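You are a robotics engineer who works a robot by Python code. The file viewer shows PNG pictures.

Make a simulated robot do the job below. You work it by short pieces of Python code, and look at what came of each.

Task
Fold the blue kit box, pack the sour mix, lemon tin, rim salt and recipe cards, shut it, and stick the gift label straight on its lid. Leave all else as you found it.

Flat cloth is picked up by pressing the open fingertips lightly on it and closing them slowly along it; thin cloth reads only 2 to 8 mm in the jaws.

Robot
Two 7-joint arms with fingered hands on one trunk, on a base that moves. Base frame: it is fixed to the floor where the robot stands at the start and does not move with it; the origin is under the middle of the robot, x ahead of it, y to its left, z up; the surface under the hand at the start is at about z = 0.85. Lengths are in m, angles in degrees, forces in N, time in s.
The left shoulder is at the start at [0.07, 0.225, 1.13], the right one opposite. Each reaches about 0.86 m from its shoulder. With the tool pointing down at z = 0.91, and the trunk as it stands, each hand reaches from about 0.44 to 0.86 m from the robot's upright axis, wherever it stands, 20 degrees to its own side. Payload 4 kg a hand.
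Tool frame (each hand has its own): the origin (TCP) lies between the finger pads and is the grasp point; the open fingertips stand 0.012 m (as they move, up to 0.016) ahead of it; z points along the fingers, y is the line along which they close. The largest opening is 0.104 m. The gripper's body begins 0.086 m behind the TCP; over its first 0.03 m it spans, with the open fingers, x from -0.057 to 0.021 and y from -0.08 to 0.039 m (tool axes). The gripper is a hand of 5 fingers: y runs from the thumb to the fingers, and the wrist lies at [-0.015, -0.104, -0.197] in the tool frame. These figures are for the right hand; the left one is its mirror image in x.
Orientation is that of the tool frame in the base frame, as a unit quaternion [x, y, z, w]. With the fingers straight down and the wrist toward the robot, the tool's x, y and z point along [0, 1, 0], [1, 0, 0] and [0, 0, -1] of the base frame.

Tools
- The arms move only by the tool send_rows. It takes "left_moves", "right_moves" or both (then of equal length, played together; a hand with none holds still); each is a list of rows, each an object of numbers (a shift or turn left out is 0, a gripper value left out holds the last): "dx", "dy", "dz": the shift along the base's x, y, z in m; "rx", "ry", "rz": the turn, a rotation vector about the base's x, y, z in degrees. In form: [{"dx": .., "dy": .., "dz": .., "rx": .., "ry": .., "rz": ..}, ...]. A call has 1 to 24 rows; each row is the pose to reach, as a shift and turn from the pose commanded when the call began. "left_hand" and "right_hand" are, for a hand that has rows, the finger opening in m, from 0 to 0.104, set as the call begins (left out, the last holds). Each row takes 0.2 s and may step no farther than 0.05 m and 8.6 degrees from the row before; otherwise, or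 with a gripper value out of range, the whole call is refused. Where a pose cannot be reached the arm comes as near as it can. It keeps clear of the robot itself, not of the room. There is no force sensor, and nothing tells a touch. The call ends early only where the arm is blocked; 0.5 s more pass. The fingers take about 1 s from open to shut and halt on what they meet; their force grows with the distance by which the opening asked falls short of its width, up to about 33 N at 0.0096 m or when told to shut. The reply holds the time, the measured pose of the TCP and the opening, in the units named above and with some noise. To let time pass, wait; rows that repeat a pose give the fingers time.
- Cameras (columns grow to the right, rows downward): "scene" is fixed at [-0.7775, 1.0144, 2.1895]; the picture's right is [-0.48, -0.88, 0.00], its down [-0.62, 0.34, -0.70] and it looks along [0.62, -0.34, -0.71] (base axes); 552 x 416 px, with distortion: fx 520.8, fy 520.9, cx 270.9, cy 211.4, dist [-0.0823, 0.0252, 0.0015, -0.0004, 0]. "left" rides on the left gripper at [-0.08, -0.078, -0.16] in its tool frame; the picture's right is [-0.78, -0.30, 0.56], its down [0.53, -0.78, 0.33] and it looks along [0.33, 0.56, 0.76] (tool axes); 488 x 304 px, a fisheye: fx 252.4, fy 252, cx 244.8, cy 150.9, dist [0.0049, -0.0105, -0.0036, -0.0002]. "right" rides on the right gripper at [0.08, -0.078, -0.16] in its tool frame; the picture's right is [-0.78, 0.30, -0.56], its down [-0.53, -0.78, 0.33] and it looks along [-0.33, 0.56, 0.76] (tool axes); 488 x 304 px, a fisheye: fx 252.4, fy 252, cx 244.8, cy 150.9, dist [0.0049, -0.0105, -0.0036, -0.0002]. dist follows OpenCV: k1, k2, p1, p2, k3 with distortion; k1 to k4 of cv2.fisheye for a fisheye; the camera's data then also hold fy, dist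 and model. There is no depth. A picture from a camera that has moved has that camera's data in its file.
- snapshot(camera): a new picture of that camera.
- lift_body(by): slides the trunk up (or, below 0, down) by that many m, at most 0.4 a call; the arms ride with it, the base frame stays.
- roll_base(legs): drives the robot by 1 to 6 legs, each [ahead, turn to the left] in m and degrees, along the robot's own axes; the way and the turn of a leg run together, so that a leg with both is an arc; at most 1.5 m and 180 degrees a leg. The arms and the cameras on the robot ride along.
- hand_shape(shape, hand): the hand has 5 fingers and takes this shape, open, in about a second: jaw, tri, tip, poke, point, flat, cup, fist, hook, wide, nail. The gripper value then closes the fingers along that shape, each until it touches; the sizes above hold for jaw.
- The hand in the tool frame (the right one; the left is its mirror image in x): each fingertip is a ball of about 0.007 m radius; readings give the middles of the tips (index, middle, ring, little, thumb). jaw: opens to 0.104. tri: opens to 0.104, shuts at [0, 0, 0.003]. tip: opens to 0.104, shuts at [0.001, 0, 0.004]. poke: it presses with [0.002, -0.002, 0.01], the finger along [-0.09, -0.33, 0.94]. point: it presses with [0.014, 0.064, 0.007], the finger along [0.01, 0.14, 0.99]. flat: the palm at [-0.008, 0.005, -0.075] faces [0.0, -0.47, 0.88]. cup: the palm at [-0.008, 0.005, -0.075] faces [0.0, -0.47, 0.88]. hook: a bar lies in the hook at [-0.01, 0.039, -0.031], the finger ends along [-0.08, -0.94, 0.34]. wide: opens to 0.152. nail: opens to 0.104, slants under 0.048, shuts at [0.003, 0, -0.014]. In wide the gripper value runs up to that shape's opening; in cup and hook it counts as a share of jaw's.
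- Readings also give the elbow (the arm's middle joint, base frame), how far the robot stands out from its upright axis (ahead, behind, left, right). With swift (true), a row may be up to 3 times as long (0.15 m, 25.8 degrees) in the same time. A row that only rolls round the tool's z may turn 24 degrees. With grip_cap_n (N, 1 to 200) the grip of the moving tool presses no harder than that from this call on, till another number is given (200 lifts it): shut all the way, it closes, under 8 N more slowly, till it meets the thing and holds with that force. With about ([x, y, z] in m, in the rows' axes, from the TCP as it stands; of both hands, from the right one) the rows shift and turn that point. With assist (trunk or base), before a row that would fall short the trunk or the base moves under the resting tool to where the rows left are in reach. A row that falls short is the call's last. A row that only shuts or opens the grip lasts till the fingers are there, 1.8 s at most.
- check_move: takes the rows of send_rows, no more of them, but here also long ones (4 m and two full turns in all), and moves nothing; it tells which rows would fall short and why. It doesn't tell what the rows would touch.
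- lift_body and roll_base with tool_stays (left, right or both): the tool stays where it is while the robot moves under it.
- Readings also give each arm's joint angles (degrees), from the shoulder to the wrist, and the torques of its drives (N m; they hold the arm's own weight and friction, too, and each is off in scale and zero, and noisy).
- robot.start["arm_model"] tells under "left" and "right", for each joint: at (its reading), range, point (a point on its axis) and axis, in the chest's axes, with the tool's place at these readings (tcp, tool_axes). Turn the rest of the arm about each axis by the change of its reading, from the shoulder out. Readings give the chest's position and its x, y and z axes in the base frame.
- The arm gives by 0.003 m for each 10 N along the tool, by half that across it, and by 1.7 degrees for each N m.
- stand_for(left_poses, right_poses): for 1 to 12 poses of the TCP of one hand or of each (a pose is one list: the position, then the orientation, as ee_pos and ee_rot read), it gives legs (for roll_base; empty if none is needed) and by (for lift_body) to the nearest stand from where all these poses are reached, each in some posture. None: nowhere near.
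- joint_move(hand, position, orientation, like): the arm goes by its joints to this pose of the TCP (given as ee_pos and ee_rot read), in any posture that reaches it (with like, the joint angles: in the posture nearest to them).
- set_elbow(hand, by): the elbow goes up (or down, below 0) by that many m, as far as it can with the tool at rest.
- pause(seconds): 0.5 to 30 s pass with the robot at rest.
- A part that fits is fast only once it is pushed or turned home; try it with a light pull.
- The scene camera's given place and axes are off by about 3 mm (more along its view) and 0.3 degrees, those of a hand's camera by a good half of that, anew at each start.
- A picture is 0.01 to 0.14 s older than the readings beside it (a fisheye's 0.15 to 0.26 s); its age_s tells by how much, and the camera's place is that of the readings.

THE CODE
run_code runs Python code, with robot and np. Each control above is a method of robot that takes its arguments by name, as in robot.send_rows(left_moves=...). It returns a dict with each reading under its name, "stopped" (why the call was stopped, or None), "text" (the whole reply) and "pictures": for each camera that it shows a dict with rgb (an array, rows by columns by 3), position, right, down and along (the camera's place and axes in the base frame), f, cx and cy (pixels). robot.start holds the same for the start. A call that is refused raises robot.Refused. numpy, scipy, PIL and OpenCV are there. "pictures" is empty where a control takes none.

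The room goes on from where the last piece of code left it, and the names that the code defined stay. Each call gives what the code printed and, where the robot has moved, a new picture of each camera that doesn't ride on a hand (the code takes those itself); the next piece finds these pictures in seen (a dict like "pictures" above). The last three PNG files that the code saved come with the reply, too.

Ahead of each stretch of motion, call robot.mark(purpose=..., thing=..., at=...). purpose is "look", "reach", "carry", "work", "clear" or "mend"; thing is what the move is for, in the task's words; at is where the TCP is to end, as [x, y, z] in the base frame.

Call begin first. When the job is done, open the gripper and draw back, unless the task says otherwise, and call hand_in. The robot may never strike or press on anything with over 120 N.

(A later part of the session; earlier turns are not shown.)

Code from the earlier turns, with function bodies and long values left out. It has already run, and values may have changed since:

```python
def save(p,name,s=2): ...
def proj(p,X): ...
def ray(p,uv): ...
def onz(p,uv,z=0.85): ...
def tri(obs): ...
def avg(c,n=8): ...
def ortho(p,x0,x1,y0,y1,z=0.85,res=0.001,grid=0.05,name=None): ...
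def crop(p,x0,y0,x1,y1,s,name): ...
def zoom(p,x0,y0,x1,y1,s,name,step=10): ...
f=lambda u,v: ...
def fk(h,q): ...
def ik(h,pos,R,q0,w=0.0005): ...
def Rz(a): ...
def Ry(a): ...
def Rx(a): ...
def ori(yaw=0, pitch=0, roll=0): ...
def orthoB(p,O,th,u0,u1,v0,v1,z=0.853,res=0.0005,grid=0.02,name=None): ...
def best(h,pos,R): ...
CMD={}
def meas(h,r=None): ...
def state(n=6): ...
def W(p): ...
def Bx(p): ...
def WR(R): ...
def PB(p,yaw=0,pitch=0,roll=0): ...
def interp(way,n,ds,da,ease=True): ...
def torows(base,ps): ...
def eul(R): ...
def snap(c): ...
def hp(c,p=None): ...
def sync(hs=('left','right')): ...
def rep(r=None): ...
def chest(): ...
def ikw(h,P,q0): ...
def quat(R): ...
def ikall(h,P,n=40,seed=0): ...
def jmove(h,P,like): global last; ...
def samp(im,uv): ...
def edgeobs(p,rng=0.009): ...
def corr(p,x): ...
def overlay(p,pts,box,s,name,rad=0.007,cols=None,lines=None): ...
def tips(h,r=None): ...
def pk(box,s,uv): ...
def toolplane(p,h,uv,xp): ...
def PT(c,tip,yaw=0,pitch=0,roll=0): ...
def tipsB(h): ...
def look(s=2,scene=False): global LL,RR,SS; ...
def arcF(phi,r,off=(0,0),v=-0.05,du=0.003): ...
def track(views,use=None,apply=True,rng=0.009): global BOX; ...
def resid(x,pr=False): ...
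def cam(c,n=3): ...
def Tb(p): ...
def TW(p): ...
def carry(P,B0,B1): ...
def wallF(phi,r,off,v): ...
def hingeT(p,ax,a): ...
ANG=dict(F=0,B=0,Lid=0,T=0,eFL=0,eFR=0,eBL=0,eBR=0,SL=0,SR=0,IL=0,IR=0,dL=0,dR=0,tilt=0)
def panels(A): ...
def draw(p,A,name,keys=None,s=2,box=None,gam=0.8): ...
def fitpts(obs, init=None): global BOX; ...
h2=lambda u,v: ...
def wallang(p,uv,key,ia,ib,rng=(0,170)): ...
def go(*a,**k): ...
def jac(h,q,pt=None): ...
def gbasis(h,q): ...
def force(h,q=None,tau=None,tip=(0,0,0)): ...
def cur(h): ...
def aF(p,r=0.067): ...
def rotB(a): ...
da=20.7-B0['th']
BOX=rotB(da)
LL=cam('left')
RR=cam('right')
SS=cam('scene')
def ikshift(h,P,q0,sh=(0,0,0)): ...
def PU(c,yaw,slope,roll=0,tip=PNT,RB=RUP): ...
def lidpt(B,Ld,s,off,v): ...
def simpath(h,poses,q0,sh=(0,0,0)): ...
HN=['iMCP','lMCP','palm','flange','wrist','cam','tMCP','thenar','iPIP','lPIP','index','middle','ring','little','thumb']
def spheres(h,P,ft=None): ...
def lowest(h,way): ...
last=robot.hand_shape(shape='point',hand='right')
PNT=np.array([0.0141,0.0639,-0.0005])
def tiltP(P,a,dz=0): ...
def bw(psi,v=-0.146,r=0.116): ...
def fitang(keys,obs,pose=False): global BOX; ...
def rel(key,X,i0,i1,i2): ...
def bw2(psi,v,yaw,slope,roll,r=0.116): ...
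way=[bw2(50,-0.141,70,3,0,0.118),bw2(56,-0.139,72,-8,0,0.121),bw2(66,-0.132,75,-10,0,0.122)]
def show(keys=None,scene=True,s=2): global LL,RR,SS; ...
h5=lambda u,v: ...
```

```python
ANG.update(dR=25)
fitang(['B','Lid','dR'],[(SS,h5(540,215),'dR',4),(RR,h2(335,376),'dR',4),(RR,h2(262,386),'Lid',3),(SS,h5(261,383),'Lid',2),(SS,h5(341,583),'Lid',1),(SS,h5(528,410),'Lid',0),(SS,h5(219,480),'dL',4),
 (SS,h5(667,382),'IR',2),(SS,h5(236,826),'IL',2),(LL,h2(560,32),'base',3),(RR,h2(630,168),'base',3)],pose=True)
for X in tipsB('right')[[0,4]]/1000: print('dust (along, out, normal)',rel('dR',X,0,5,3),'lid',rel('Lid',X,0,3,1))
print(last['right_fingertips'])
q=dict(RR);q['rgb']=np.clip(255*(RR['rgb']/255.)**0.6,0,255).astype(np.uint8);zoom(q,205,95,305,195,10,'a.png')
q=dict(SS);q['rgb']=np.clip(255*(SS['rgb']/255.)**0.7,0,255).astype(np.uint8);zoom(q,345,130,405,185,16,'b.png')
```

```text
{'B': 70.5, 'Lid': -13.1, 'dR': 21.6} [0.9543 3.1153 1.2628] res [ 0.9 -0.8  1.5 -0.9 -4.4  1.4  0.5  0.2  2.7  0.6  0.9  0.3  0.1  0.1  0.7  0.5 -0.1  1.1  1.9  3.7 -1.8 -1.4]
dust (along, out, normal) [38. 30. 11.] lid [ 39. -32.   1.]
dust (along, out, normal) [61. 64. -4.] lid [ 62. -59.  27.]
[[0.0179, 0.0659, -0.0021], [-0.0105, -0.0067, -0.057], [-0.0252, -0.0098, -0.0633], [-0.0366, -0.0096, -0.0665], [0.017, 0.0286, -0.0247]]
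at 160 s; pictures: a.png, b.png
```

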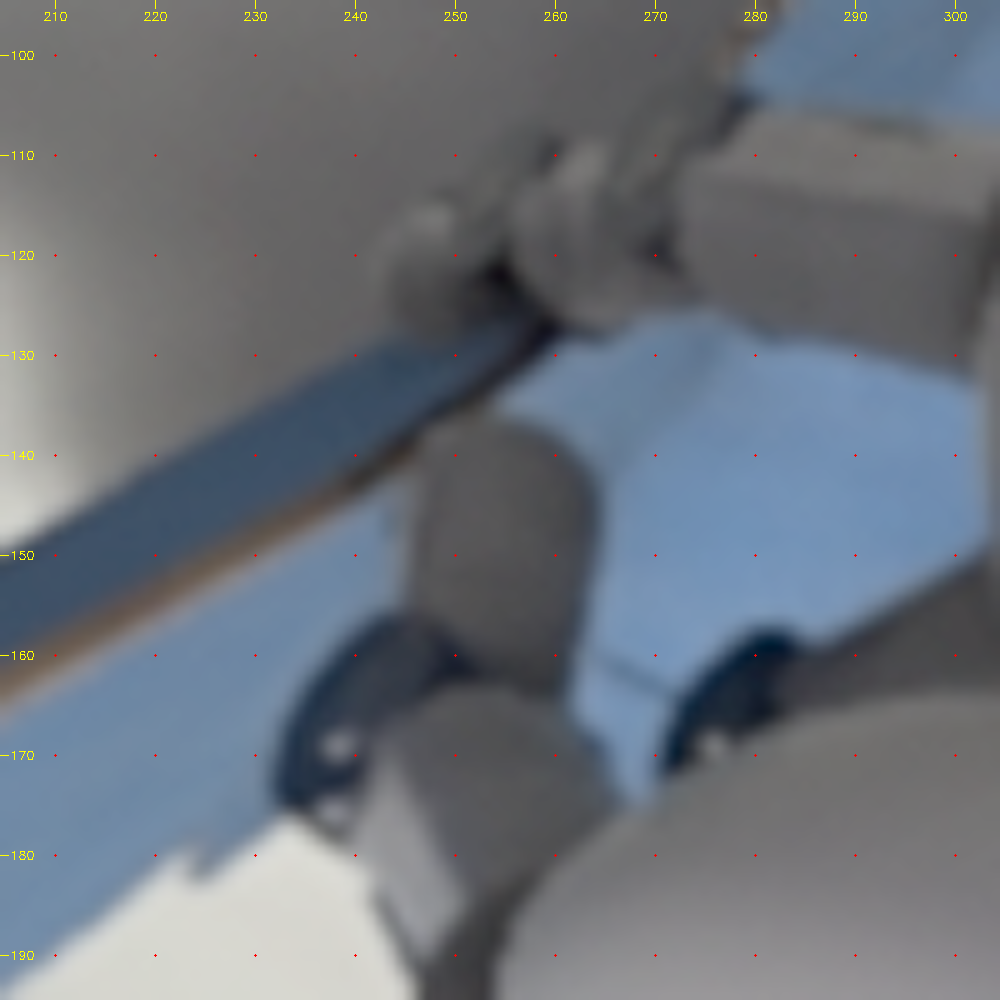

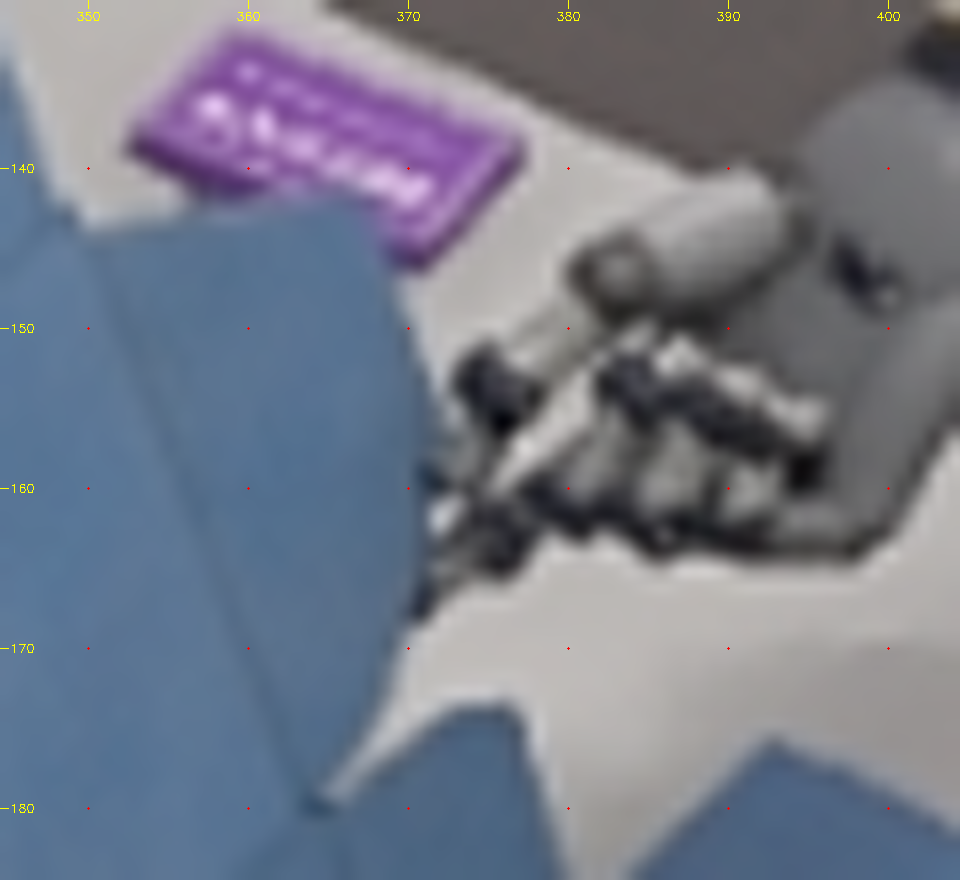

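```python
BOXr=dict(BOX);BOX=B1=dict(rotB(da)) if False else BOX
t=tipsB('right')[0]/1000;psi=np.degrees(np.arctan2(t[2]-0.0015,t[0]-0.0812));print(t,psi,np.hypot(t[2]-0.0015,t[0]-0.0812))
way=[bw2(65,t[1]+0.004,74,-16,0,0.121),bw2(65,t[1]+0.001,74,-27,0,0.121)]
go(None,way,ds=0.005,da=4)
print(force('left'),force('right',tip=PNT),tipsB('right')[[0,4]],last['right_fingertips'])
ANG.update(B=62,Lid=-3,dR=45);show()
```

```text
[ 0.1276 -0.1461  0.1081] 66.47785419799881 0.11626056941198937
left box [-24.9  26.4  19.3] ypr [-21.   -5.9   0. ] err [ 1.3 -3.5  9. ] 2.1deg w 0.0706 nail q [ 32  26 -63 112  18 -80  47] elb [-223.  352.  179.]
right box [ 109.1 -170.7  163.7] ypr [-106.4 -115.7    1.3] err [-1.8 -2.  -4.6] 1.9deg w 0.0 point q [ 20  26  -6  77 103 -76  98] elb [-279. -369.  158.]
[ -1.5  -2.1 -19. ] [-4.9  2.2 10.1] [[ 129.7 -148.9  105.5]
 [ 124.8 -184.5  128.4]] [[0.0123, 0.0643, -0.0012], [-0.0105, -0.0067, -0.057], [-0.0252, -0.0098, -0.0633], [-0.0366, -0.0096, -0.0665], [0.0181, 0.0284, -0.0234]]
at 162 s; pictures: scene, L.png, R.png, S.png
```

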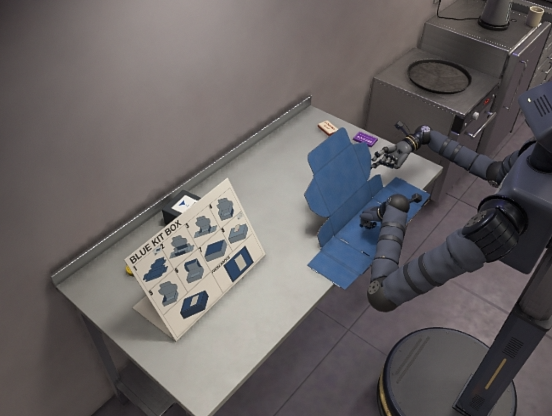

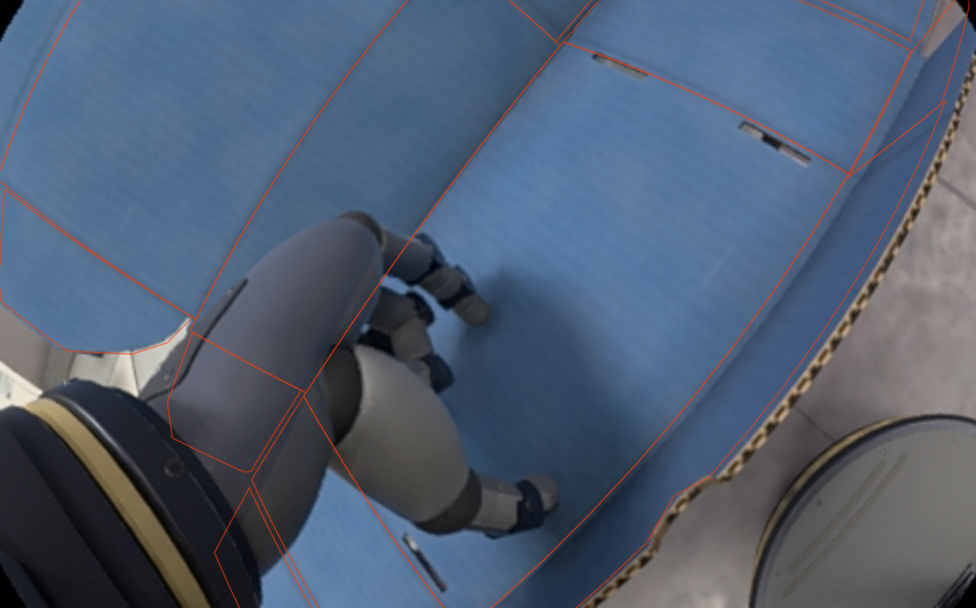

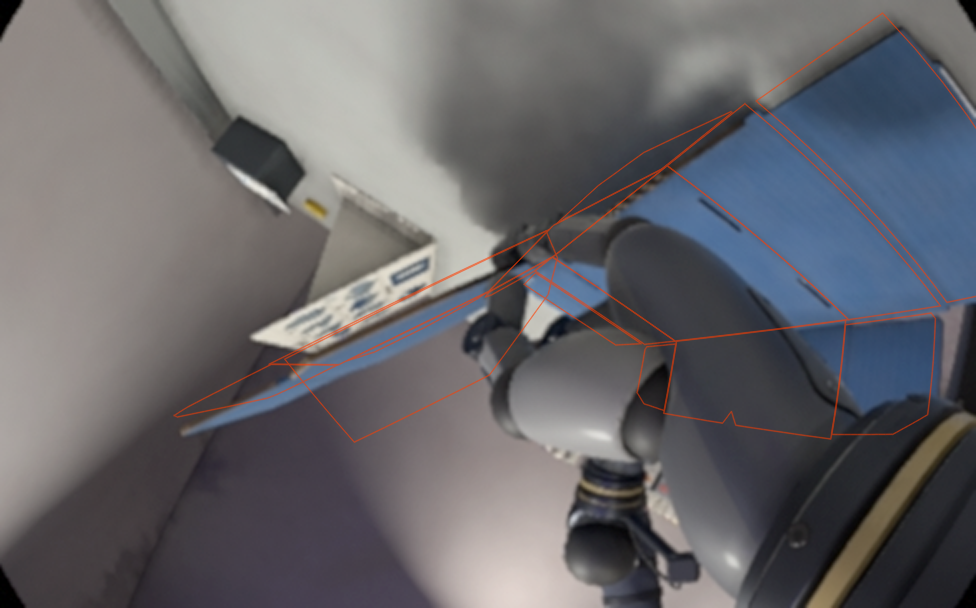

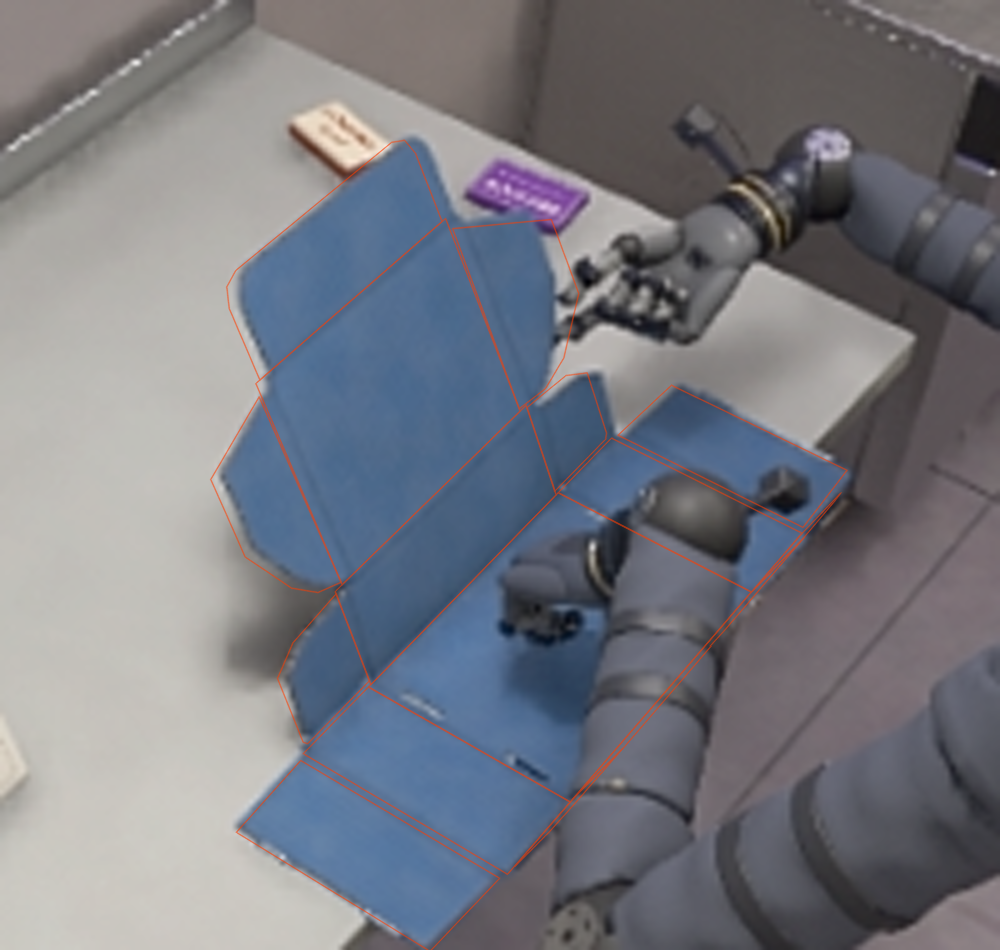

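```python
q=dict(RR);q['rgb']=np.clip(255*(RR['rgb']/255.)**0.55,0,255).astype(np.uint8);zoom(q,205,95,305,195,10,'a.png')
q=dict(SS);q['rgb']=np.clip(255*(SS['rgb']/255.)**0.7,0,255).astype(np.uint8);zoom(q,345,130,405,185,16,'b.png')
track([LL,SS,RR],use=['cs','inner','innerB','cb'],rng=0.008)
ANG.update(dR=22)
fitang(['B','Lid','dR'],[(SS,h5(537,218),'dR',4),(RR,h2(312,359),'dR',4),(RR,h2(292,374),'Lid',3),(SS,h5(263,382),'Lid',2),(SS,h5(343,583),'Lid',1),(SS,h5(528,408),'Lid',0),(SS,h5(221,477),'dL',4)])
for X in tipsB('right')[[0,4]]/1000: print('dust (along, out, normal)',rel('dR',X,0,5,3),'lid',rel('Lid',X,0,3,1))
```

```text
n 36 rms px 0.31 shift [ 0.3 -2.3  0. ] dth -1.01
{'B': 75.6, 'Lid': -20.2, 'dR': 2.1} [] res [-0.6 -1.4  0.5 -0.1 -5.7  1.9  1.1 -0.2  4.1  0.1  3.5  0.7  0.5 -0.2]
dust (along, out, normal) [40. 29. 10.] lid [ 42. -30.  -9.]
dust (along, out, normal) [57. 65. -5.] lid [ 58. -66.   7.]
at 162 s; pictures: a.png, b.png
```

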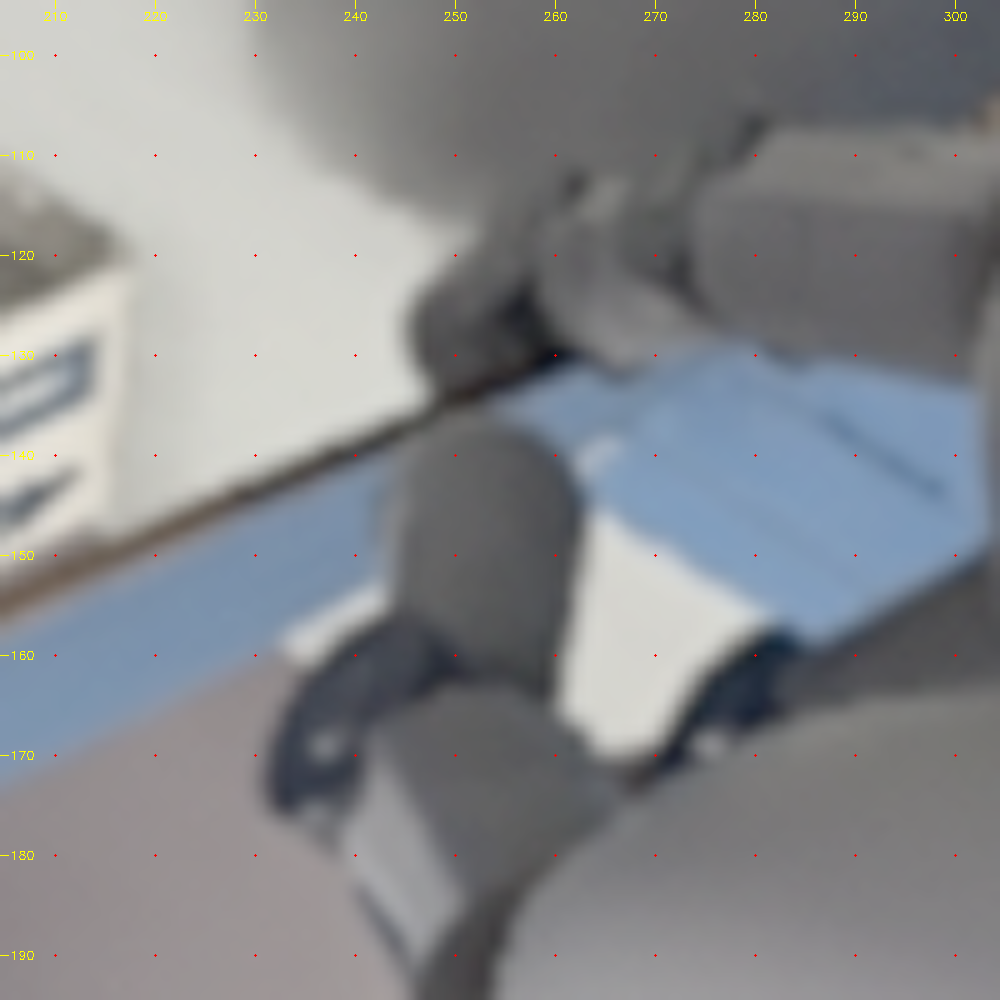

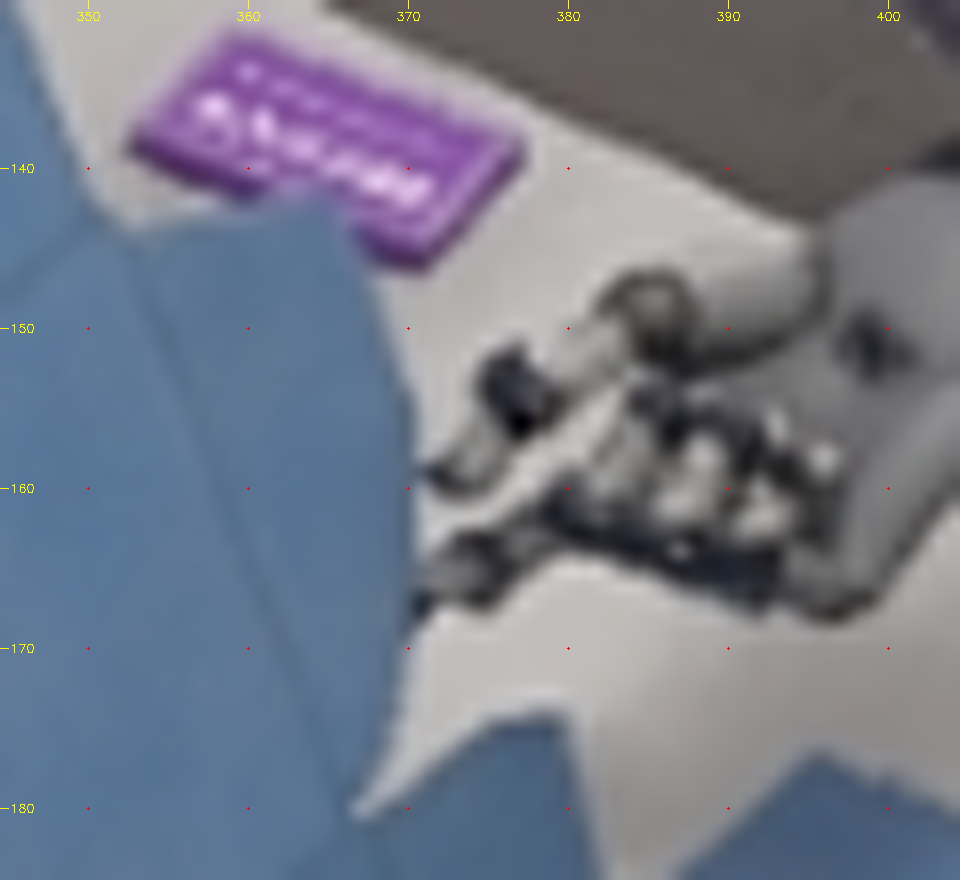

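```python
def tipcmd(h,tip): 
    p,R=CMD[h];return Bx(p+R@tip)
t=tipcmd('right',PNT);print(t)
way=[PU(t+[0,-0.003,0],75,-36,0,PNT)]
go(None,way,ds=0.003,da=3)
print(force('left'),force('right',tip=PNT),tipsB('right')[[0,4]],last['right_fingertips'])
ANG.update(B=60,Lid=-5,dR=45);show()
```

```text
[ 0.1346 -0.1404  0.1112]
left box [-27.   28.5  18.5] ypr [-20.2  -6.2  -0.1] err [ 0.1 -3.2  8.1] 1.8deg w 0.0705 nail q [ 32  26 -63 112  19 -80  46] elb [-229.  350.  179.]
right box [ 109.3 -174.5  163.3] ypr [-105.1 -126.1    0.2] err [-2.1  1.2  0.2] 0.3deg w 0.0 point q [ 20  22  -2  69 110 -80  90] elb [-271. -351.  149.]
[ -0.6  -0.3 -16. ] [-3.1 -2.3  1.8] [[ 133.6 -143.5  117.3]
 [ 125.7 -182.9  122.8]] [[0.0152, 0.0586, 0.0022], [-0.0106, -0.0076, -0.0582], [-0.0252, -0.0098, -0.0633], [-0.0366, -0.0096, -0.0665], [0.0179, 0.0306, -0.027]]
at 164 s; pictures: scene, L.png, R.png, S.png
```

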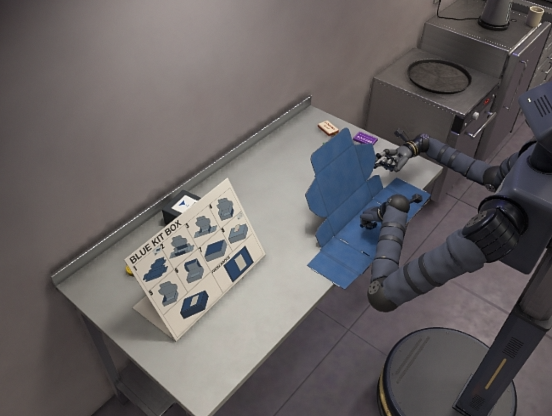

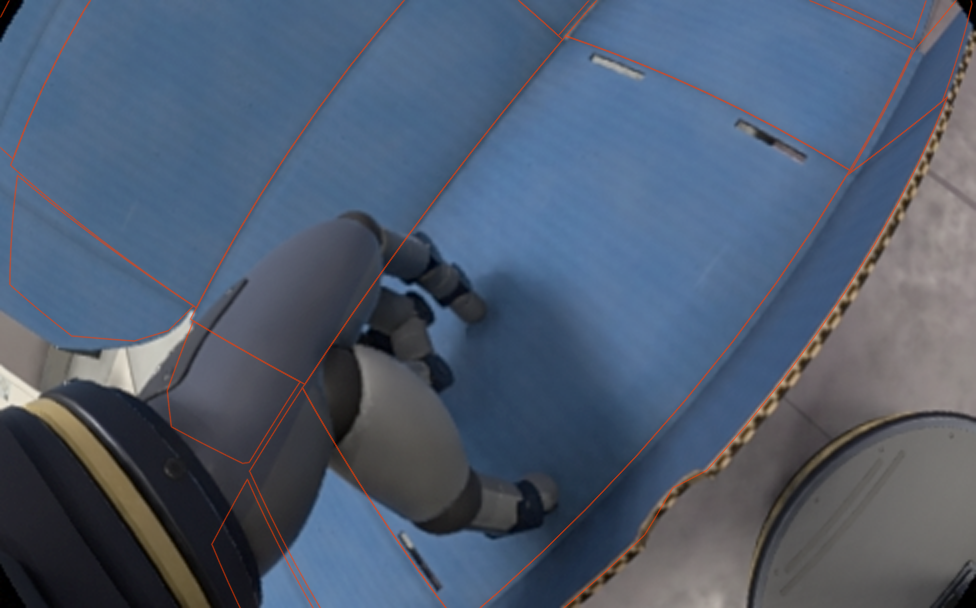

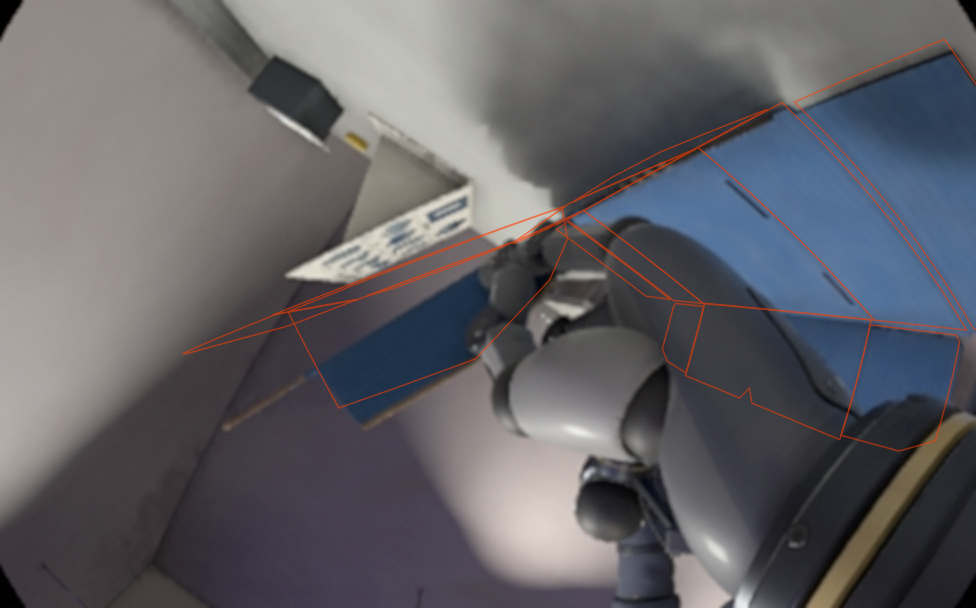

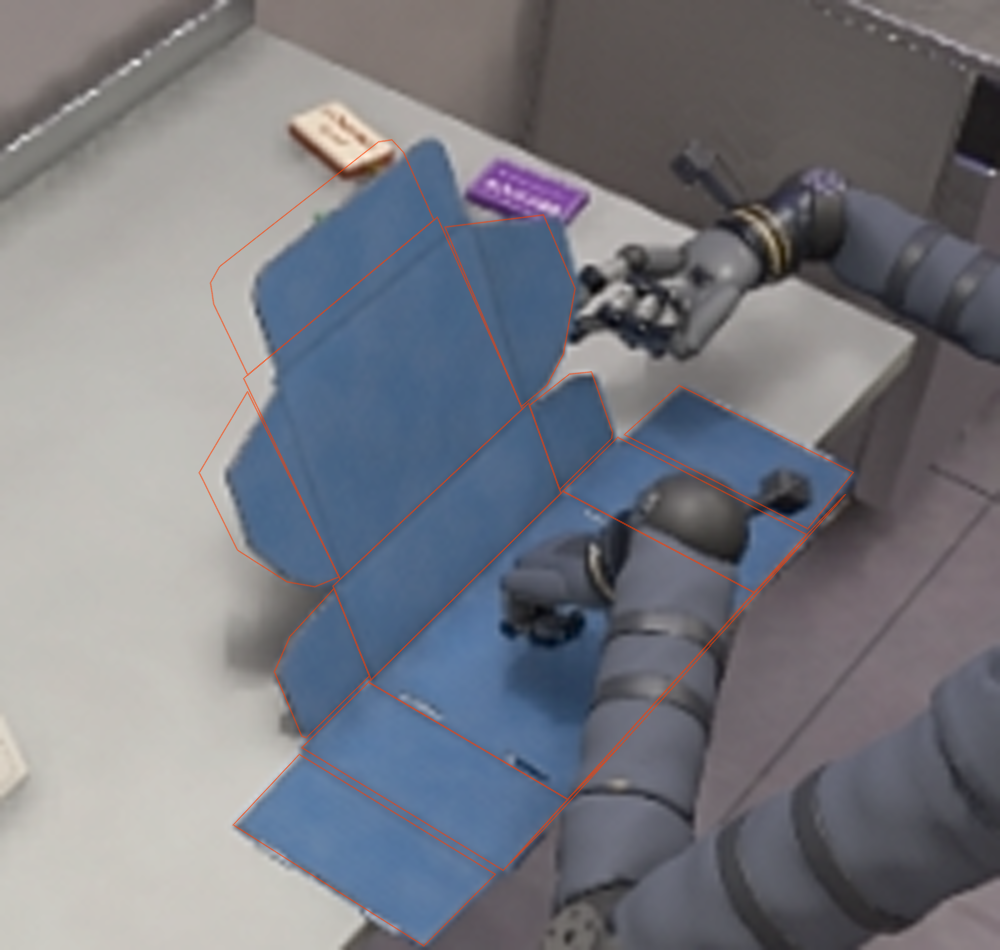

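```python
track([LL,SS,RR],use=['cs','inner','innerB','cb'],rng=0.008);print(Tb(BOX['O']),BOX['th'])
IXO=np.array(last['left_fingertips'][0]);print(IXO)
Lw=[PT((0.012,0.06,0.005),IXO,-21,-7),PT((0.012,0.15,0.005),IXO,-23,-7,-5),PT((0.04,0.225,0.005),IXO,-24,-7,-10),PT((0.060,0.238,0.005),IXO,-24,-6,-10)]
Rw=bw2(58,-0.137,78,-33,0,0.122)
for P in Lw[-1:]:
    C,r=spheres('left',P);print({n:(c*1000).round().tolist() for n,c in zip(HN,C)})
go(Lw,None,check=True)
```

```text
n 37 rms px 0.25 shift [-2.1  0.8  0. ] dth -0.27
[0.0365 0.028  0.    ] 20.767955863016898
[0.0005 0.0423 0.0033]
{'iMCP': [58.0, 245.0, 84.0], 'lMCP': [72.0, 298.0, 81.0], 'palm': [39.0, 282.0, 104.0], 'flange': [4.0, 305.0, 138.0], 'wrist': [-33.0, 336.0, 214.0], 'cam': [-60.0, 235.0, 203.0], 'tMCP': [-11.0, 282.0, 73.0], 'thenar': [-1.0, 281.0, 100.0], 'iPIP': [76.0, 233.0, 47.0], 'lPIP': [76.0, 289.0, 51.0], 'index': [60.0, 238.0, 5.0], 'middle': [30.0, 270.0, 58.0], 'ring': [35.0, 287.0, 63.0], 'little': [40.0, 299.0, 68.0], 'thumb': [-17.0, 273.0, 15.0]}
7 rows; every row is in reach
left fingertips at the last pose, as now bent (base frame): [[0.114, 0.336, 0.855], [0.075, 0.356, 0.907], [0.074, 0.374, 0.912], [0.074, 0.387, 0.917], [0.03, 0.342, 0.865]]
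at 164 s; pictures: scene
```

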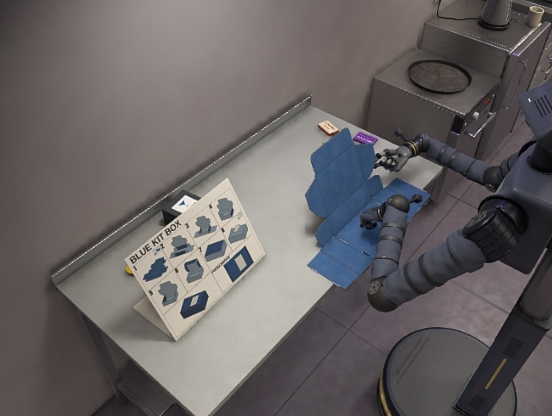

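```python
robot.mark(purpose='reach',thing='blue kit box left side flap, hold',at=list(Lw[-1][0]))
go(None,Rw,ds=0.008,da=4,quiet=True)
go(Lw,None,ds=0.025,da=5,quiet=True)
Lh=PT((0.060,0.238,-0.002),IXO,-24,-1.5,-10)
go(Lh,None,ds=0.004,da=2.5)
print(force('left'),tipsB('left')[[0,4]],force('right',tip=PNT),tipsB('right')[[0,4]])
ANG.update(B=55,Lid=2,dR=25);show();track([LL,SS,RR],use=['cs','inner','innerB','cb'],rng=0.008,apply=False)
```

```text
left box [ 23.  251.8  13.9] ypr [-24.2  -0.6  -9.8] err [ 1.5 -3.6 11.5] 0.9deg w 0.0702 nail q [ 28  60 -51 102  62 -41  12] elb [-306.  497.  276.]
right box [ 122.1 -168.5  158.7] ypr [-102.1 -123.2    0.2] err [-2.8 -0.8 -0.1] 0.3deg w 0.0964 point q [ 24  22  -5  65 108 -82  90] elb [-246. -355.  158.]
[  4.5  -1.8 -21.1] [[ 63.8 234.   10.9]
 [-17.3 268.7  12.7]] [-1.8 -2.   2.7] [[ 143.8 -137.3  106.3]
 [ 138.6 -178.   118.4]]
n 16 rms px 0.48 shift [-25.2  -8.1   0. ] dth -11.09
at 169 s; pictures: scene, L.png, R.png, S.png
```

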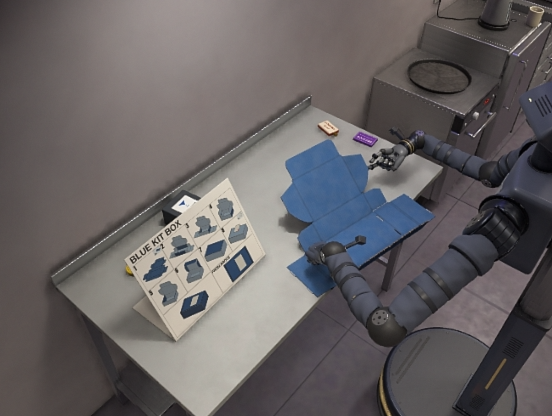

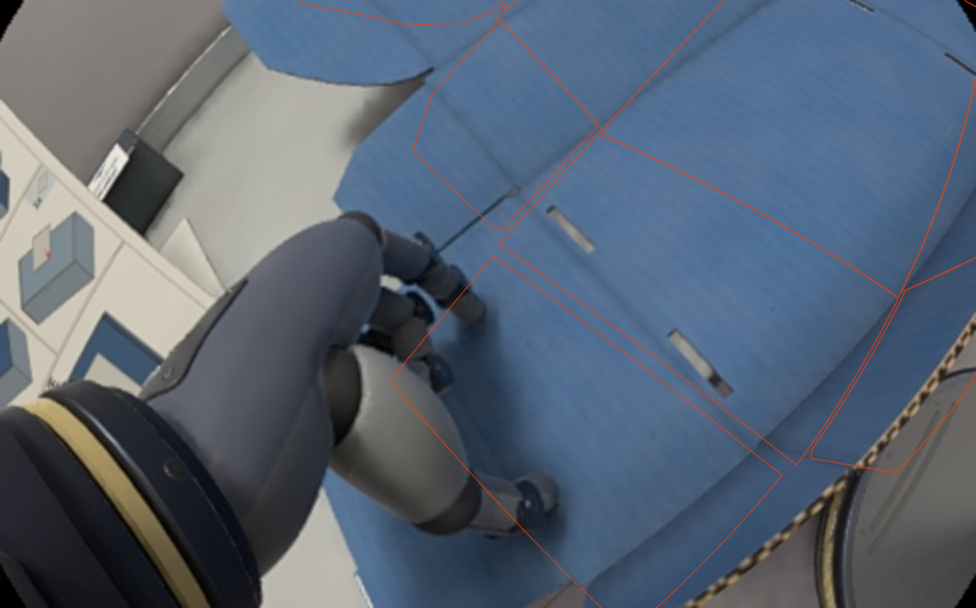

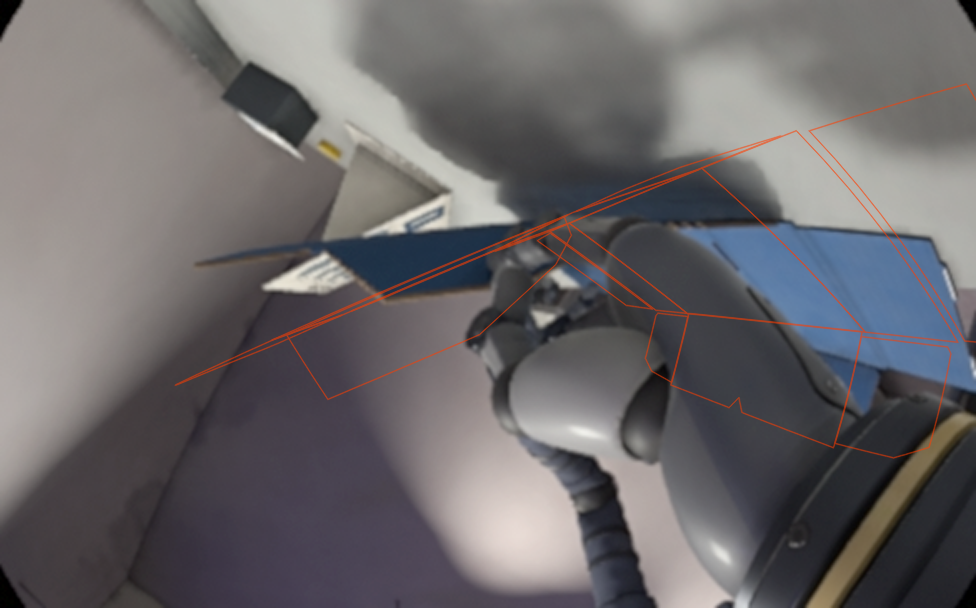

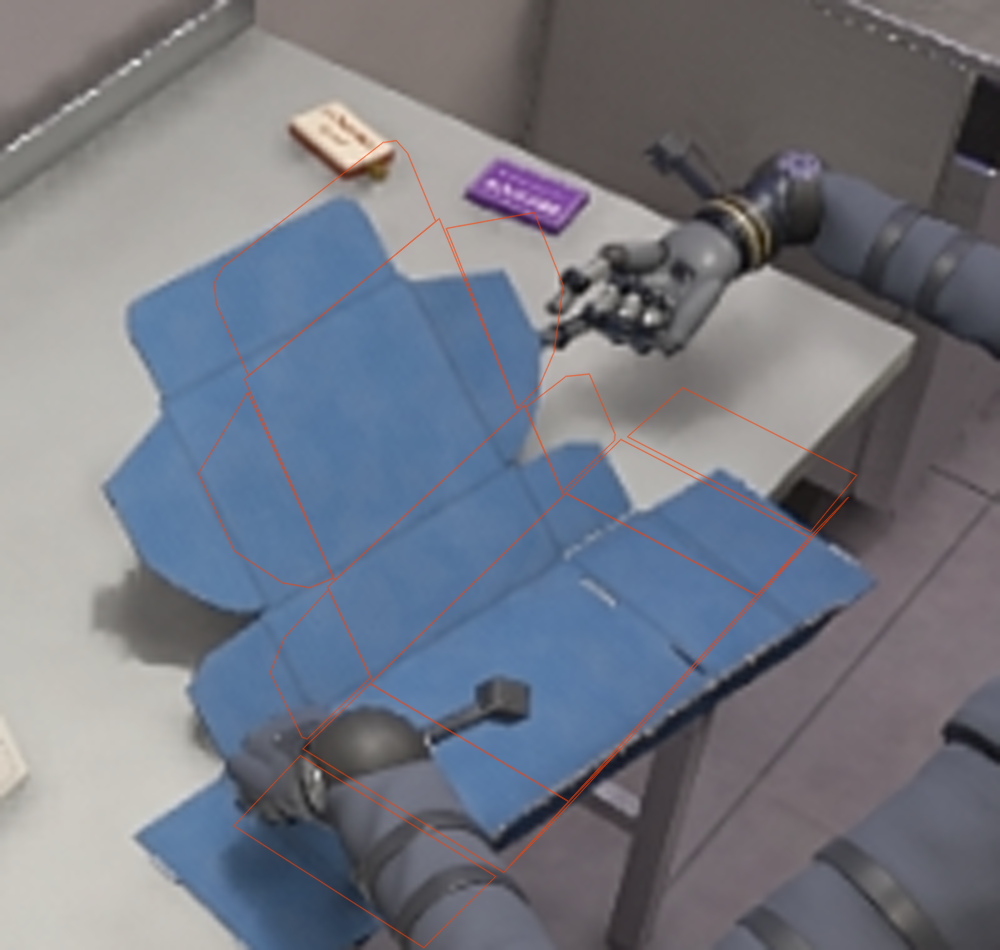

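```python
ANG.update(B=38,Lid=0,dR=20)
fitpts([(SS,h5(560,557),(0.0812,-0.123)),(SS,h5(718,470),(0.076,-0.286)),(SS,h5(135,836),(0.076,0.286)),(SS,h5(876,581),(-0.076,-0.286)),(LL,h2(519,189),(0.0812,0.123)),(LL,h2(571,229),(0.0425,0.119)),(LL,h2(699,362),(-0.0425,0.119))])
track([LL,SS,RR],use=['cs','inner','innerB','cb'],rng=0.008);print(Tb(BOX['O']),BOX['th'])
fitang(['B','Lid','dR'],[(SS,h5(503,270),'dR',4),(RR,h2(386,301),'dR',4),(RR,h2(322,246),'Lid',3),(SS,h5(163,403),'Lid',2),(SS,h5(268,604),'Lid',1),(SS,h5(517,464),'Lid',0),(SS,h5(103,487),'dL',4)])
for X in tipsB('right')[[0,4]]/1000: print('dust (along, out, normal)',rel('dR',X,0,5,3),'lid',rel('Lid',X,0,3,1))
print(tipsB('left')[[0,4]],'edge',Bx(TW((0,0.3,0))),Bx(TW((0,-0.2,0))),'robot',Bx([*last['robot x, y, heading'][:2],0.85]))
rep();draw(SS,ANG,'S.png',None,5,(260,100,460,310));draw(LL,ANG,'L.png')
```

```text
fit [0.0256 0.0996 0.    ] 9.353071143717402 [-1.6 -2.   2.6 -3.1  1.2  1.6  0.1 -0.9 -0.9  1.4 -0.3  1.4 -1.1  1.5]
n 35 rms px 0.25 shift [ 1.5 -1.2  0. ] dth -0.02
[0.0268 0.0982 0.    ] 9.32889722596111
{'B': 31.0, 'Lid': 13.0, 'dR': 21.2} [] res [ 0.   0.4  0.5 -0.1 -6.   1.1 -0.9  0.4 -1.5  1.7 -4.2  1.7 -0.6  0.4]
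dust (along, out, normal) [76. 60.  6.] lid [ 77. -59.  16.]
dust (along, out, normal) [ 87. 100.  15.] lid [  87. -100.   23.]
[[ 39.7 175.1  10.9]
 [-46.7 193.1  12.7]] edge [-0.0668  0.1923  0.    ] [ 0.0335 -0.2975  0.    ] robot [-0.4274 -0.167   0.    ]
left box [ -3.8 184.6  13.9] ypr [-12.8  -0.6  -9.8] err [ 2.2 -3.2 11.5] 0.9deg w 0.0702 nail q [ 28  60 -51 102  62 -41  12] elb [-375.  359.  276.]
right box [ 176.7 -207.8  158.7] ypr [ -90.7 -123.2    0.2] err [-2.6 -1.4 -0.1] 0.3deg w 0.0964 point q [ 24  22  -5  65 108 -82  90] elb [-147. -463.  158.]
at 169 s; pictures: S.png, L.png
```

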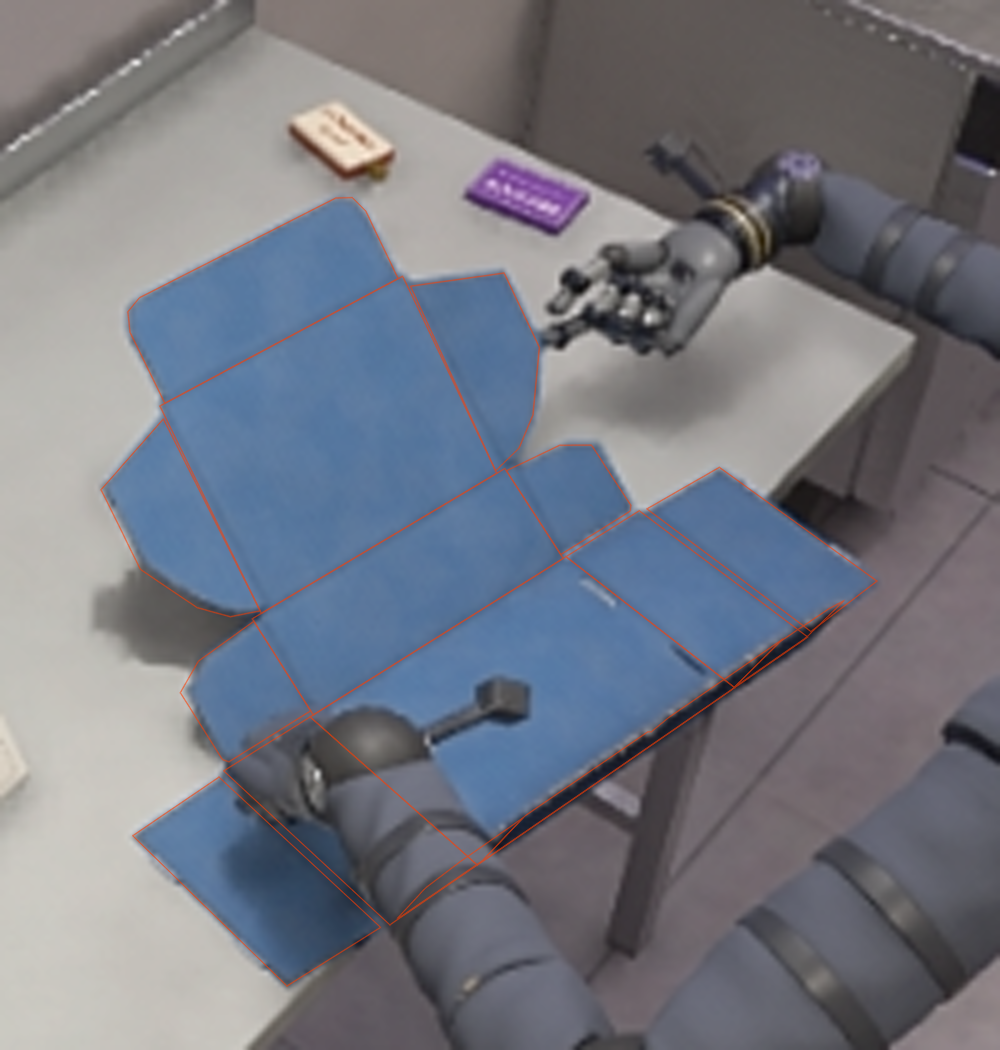

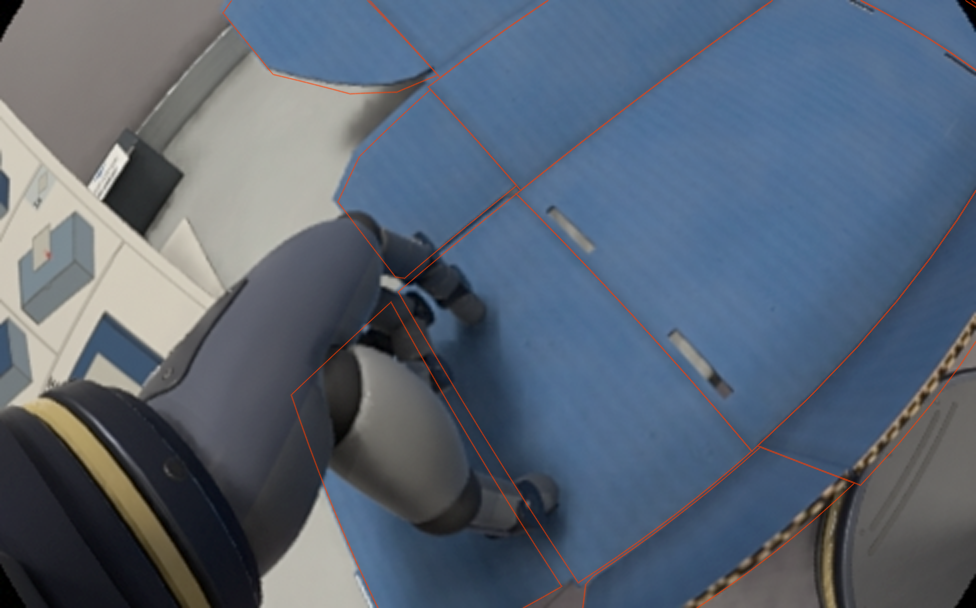

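```python
pl,el=cur('left')
Lh=PT((0.060,0.238,-0.003),IXO,-24,-1.5,-10)
Lw=[PB(pl+[0,0,0.03],el[0],el[1],el[2]),PT((0.060,0.238,0.03),IXO,-24,-1.5,-10),PT((0.060,0.238,0.014),IXO,-24,-1.5,-10)]
t=tipcmd('right',PNT)
Rw=[PU(t+[0.012,-0.012,-0.02],88,-30,0,PNT),bw2(30,-0.165,85,-24,0,0.126),bw2(31,-0.136,85,-24,0,0.124)]
for P in Rw:
    C,r=spheres('right',P);print('index',rel('dR',C[10],0,5,3),'thumb',rel('dR',C[14],0,5,3),'lPIP',(C[9]*1000).round(),'lMCP',(C[1]*1000).round(),'wrist',(C[4]*1000).round(),'iMCP',(C[0]*1000).round())
go(Lw,Rw,check=True)
```

```text
index [72. 61. 33.] thumb [ 84. 102.  39.] lPIP [ 145. -242.   90.] lMCP [ 142. -273.   83.] wrist [ 168. -437.  132.] iMCP [ 197. -265.   77.]
index [46. 42. 29.] thumb [60. 83. 31.] lPIP [ 126. -219.   75.] lMCP [ 123. -250.   72.] wrist [ 140. -409.  138.] iMCP [ 177. -246.   65.]
index [45. 16. 17.] thumb [58. 56. 18.] lPIP [ 123. -190.   76.] lMCP [ 120. -221.   73.] wrist [ 137. -380.  139.] iMCP [ 174. -217.   66.]
4 rows; every row is in reach
left fingertips at the last pose, as now bent (base frame): [[0.132, 0.399, 0.865], [0.09, 0.427, 0.913], [0.092, 0.444, 0.918], [0.095, 0.457, 0.923], [0.046, 0.42, 0.867]]
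right fingertips at the last pose, as now bent (base frame): [[0.316, 0.052, 0.916], [0.298, -0.031, 0.957], [0.283, -0.038, 0.958], [0.272, -0.042, 0.956], [0.322, 0.015, 0.935]]
at 169 s; pictures: scene
```

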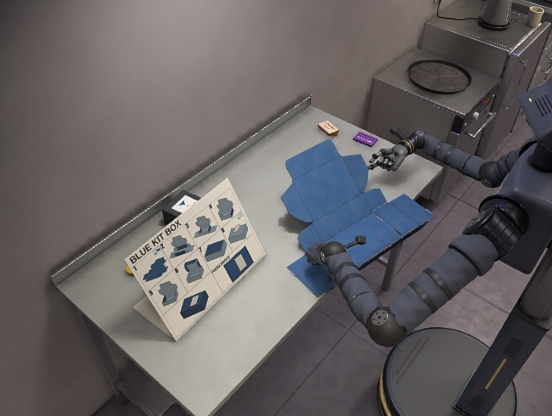

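```python
robot.mark(purpose='mend',thing='blue kit box, new hold for the back wall',at=list(Lh[0]))
go(Lw,Rw,ds=0.02,quiet=True)
go(Lh,None,ds=0.006,quiet=True);print(force('left'),tipsB('left')[[0,4]])
robot.mark(purpose='work',thing='blue kit box back wall',at=list(bw2(100,-0.134,88,-26,0,0.124)[0]))
go(None,[bw2(p,-0.134,88,s,0,0.124) for p,s in ((42,-26),(55,-30),(70,-32),(85,-30),(100,-26))],ds=0.014,da=5)
print(force('left'),force('right',tip=PNT),tipsB('right')[[0,4]])
ANG.update(B=93,Lid=15,dR=35);show()
```

```text
[  2.8  -0.  -22.3] [[ 59.5 236.9   9.7]
 [-17.6 271.1  11.4]]
left box [ 23.1 253.2  14.7] ypr [-24.4  -0.8  -9.3] err [ 1.6 -2.2 13.3] 1.0deg w 0.0707 nail q [ 34  57 -48  83  88 -48 -27] elb [-348.  353.  277.]
right box [  40.9 -162.   182.5] ypr [ -92.2 -115.8    0.3] err [-3.7 -1.   1.3] 0.5deg w 0.0964 point q [  1  26  -6 107  98 -67 110] elb [-261. -505.  133.]
[  2.8  -0.6 -21.9] [-3.  -0.1  1.7] [[  56.5 -135.   126.8]
 [  58.6 -173.7  143.3]]
at 176 s; pictures: scene, L.png, R.png, S.png
```

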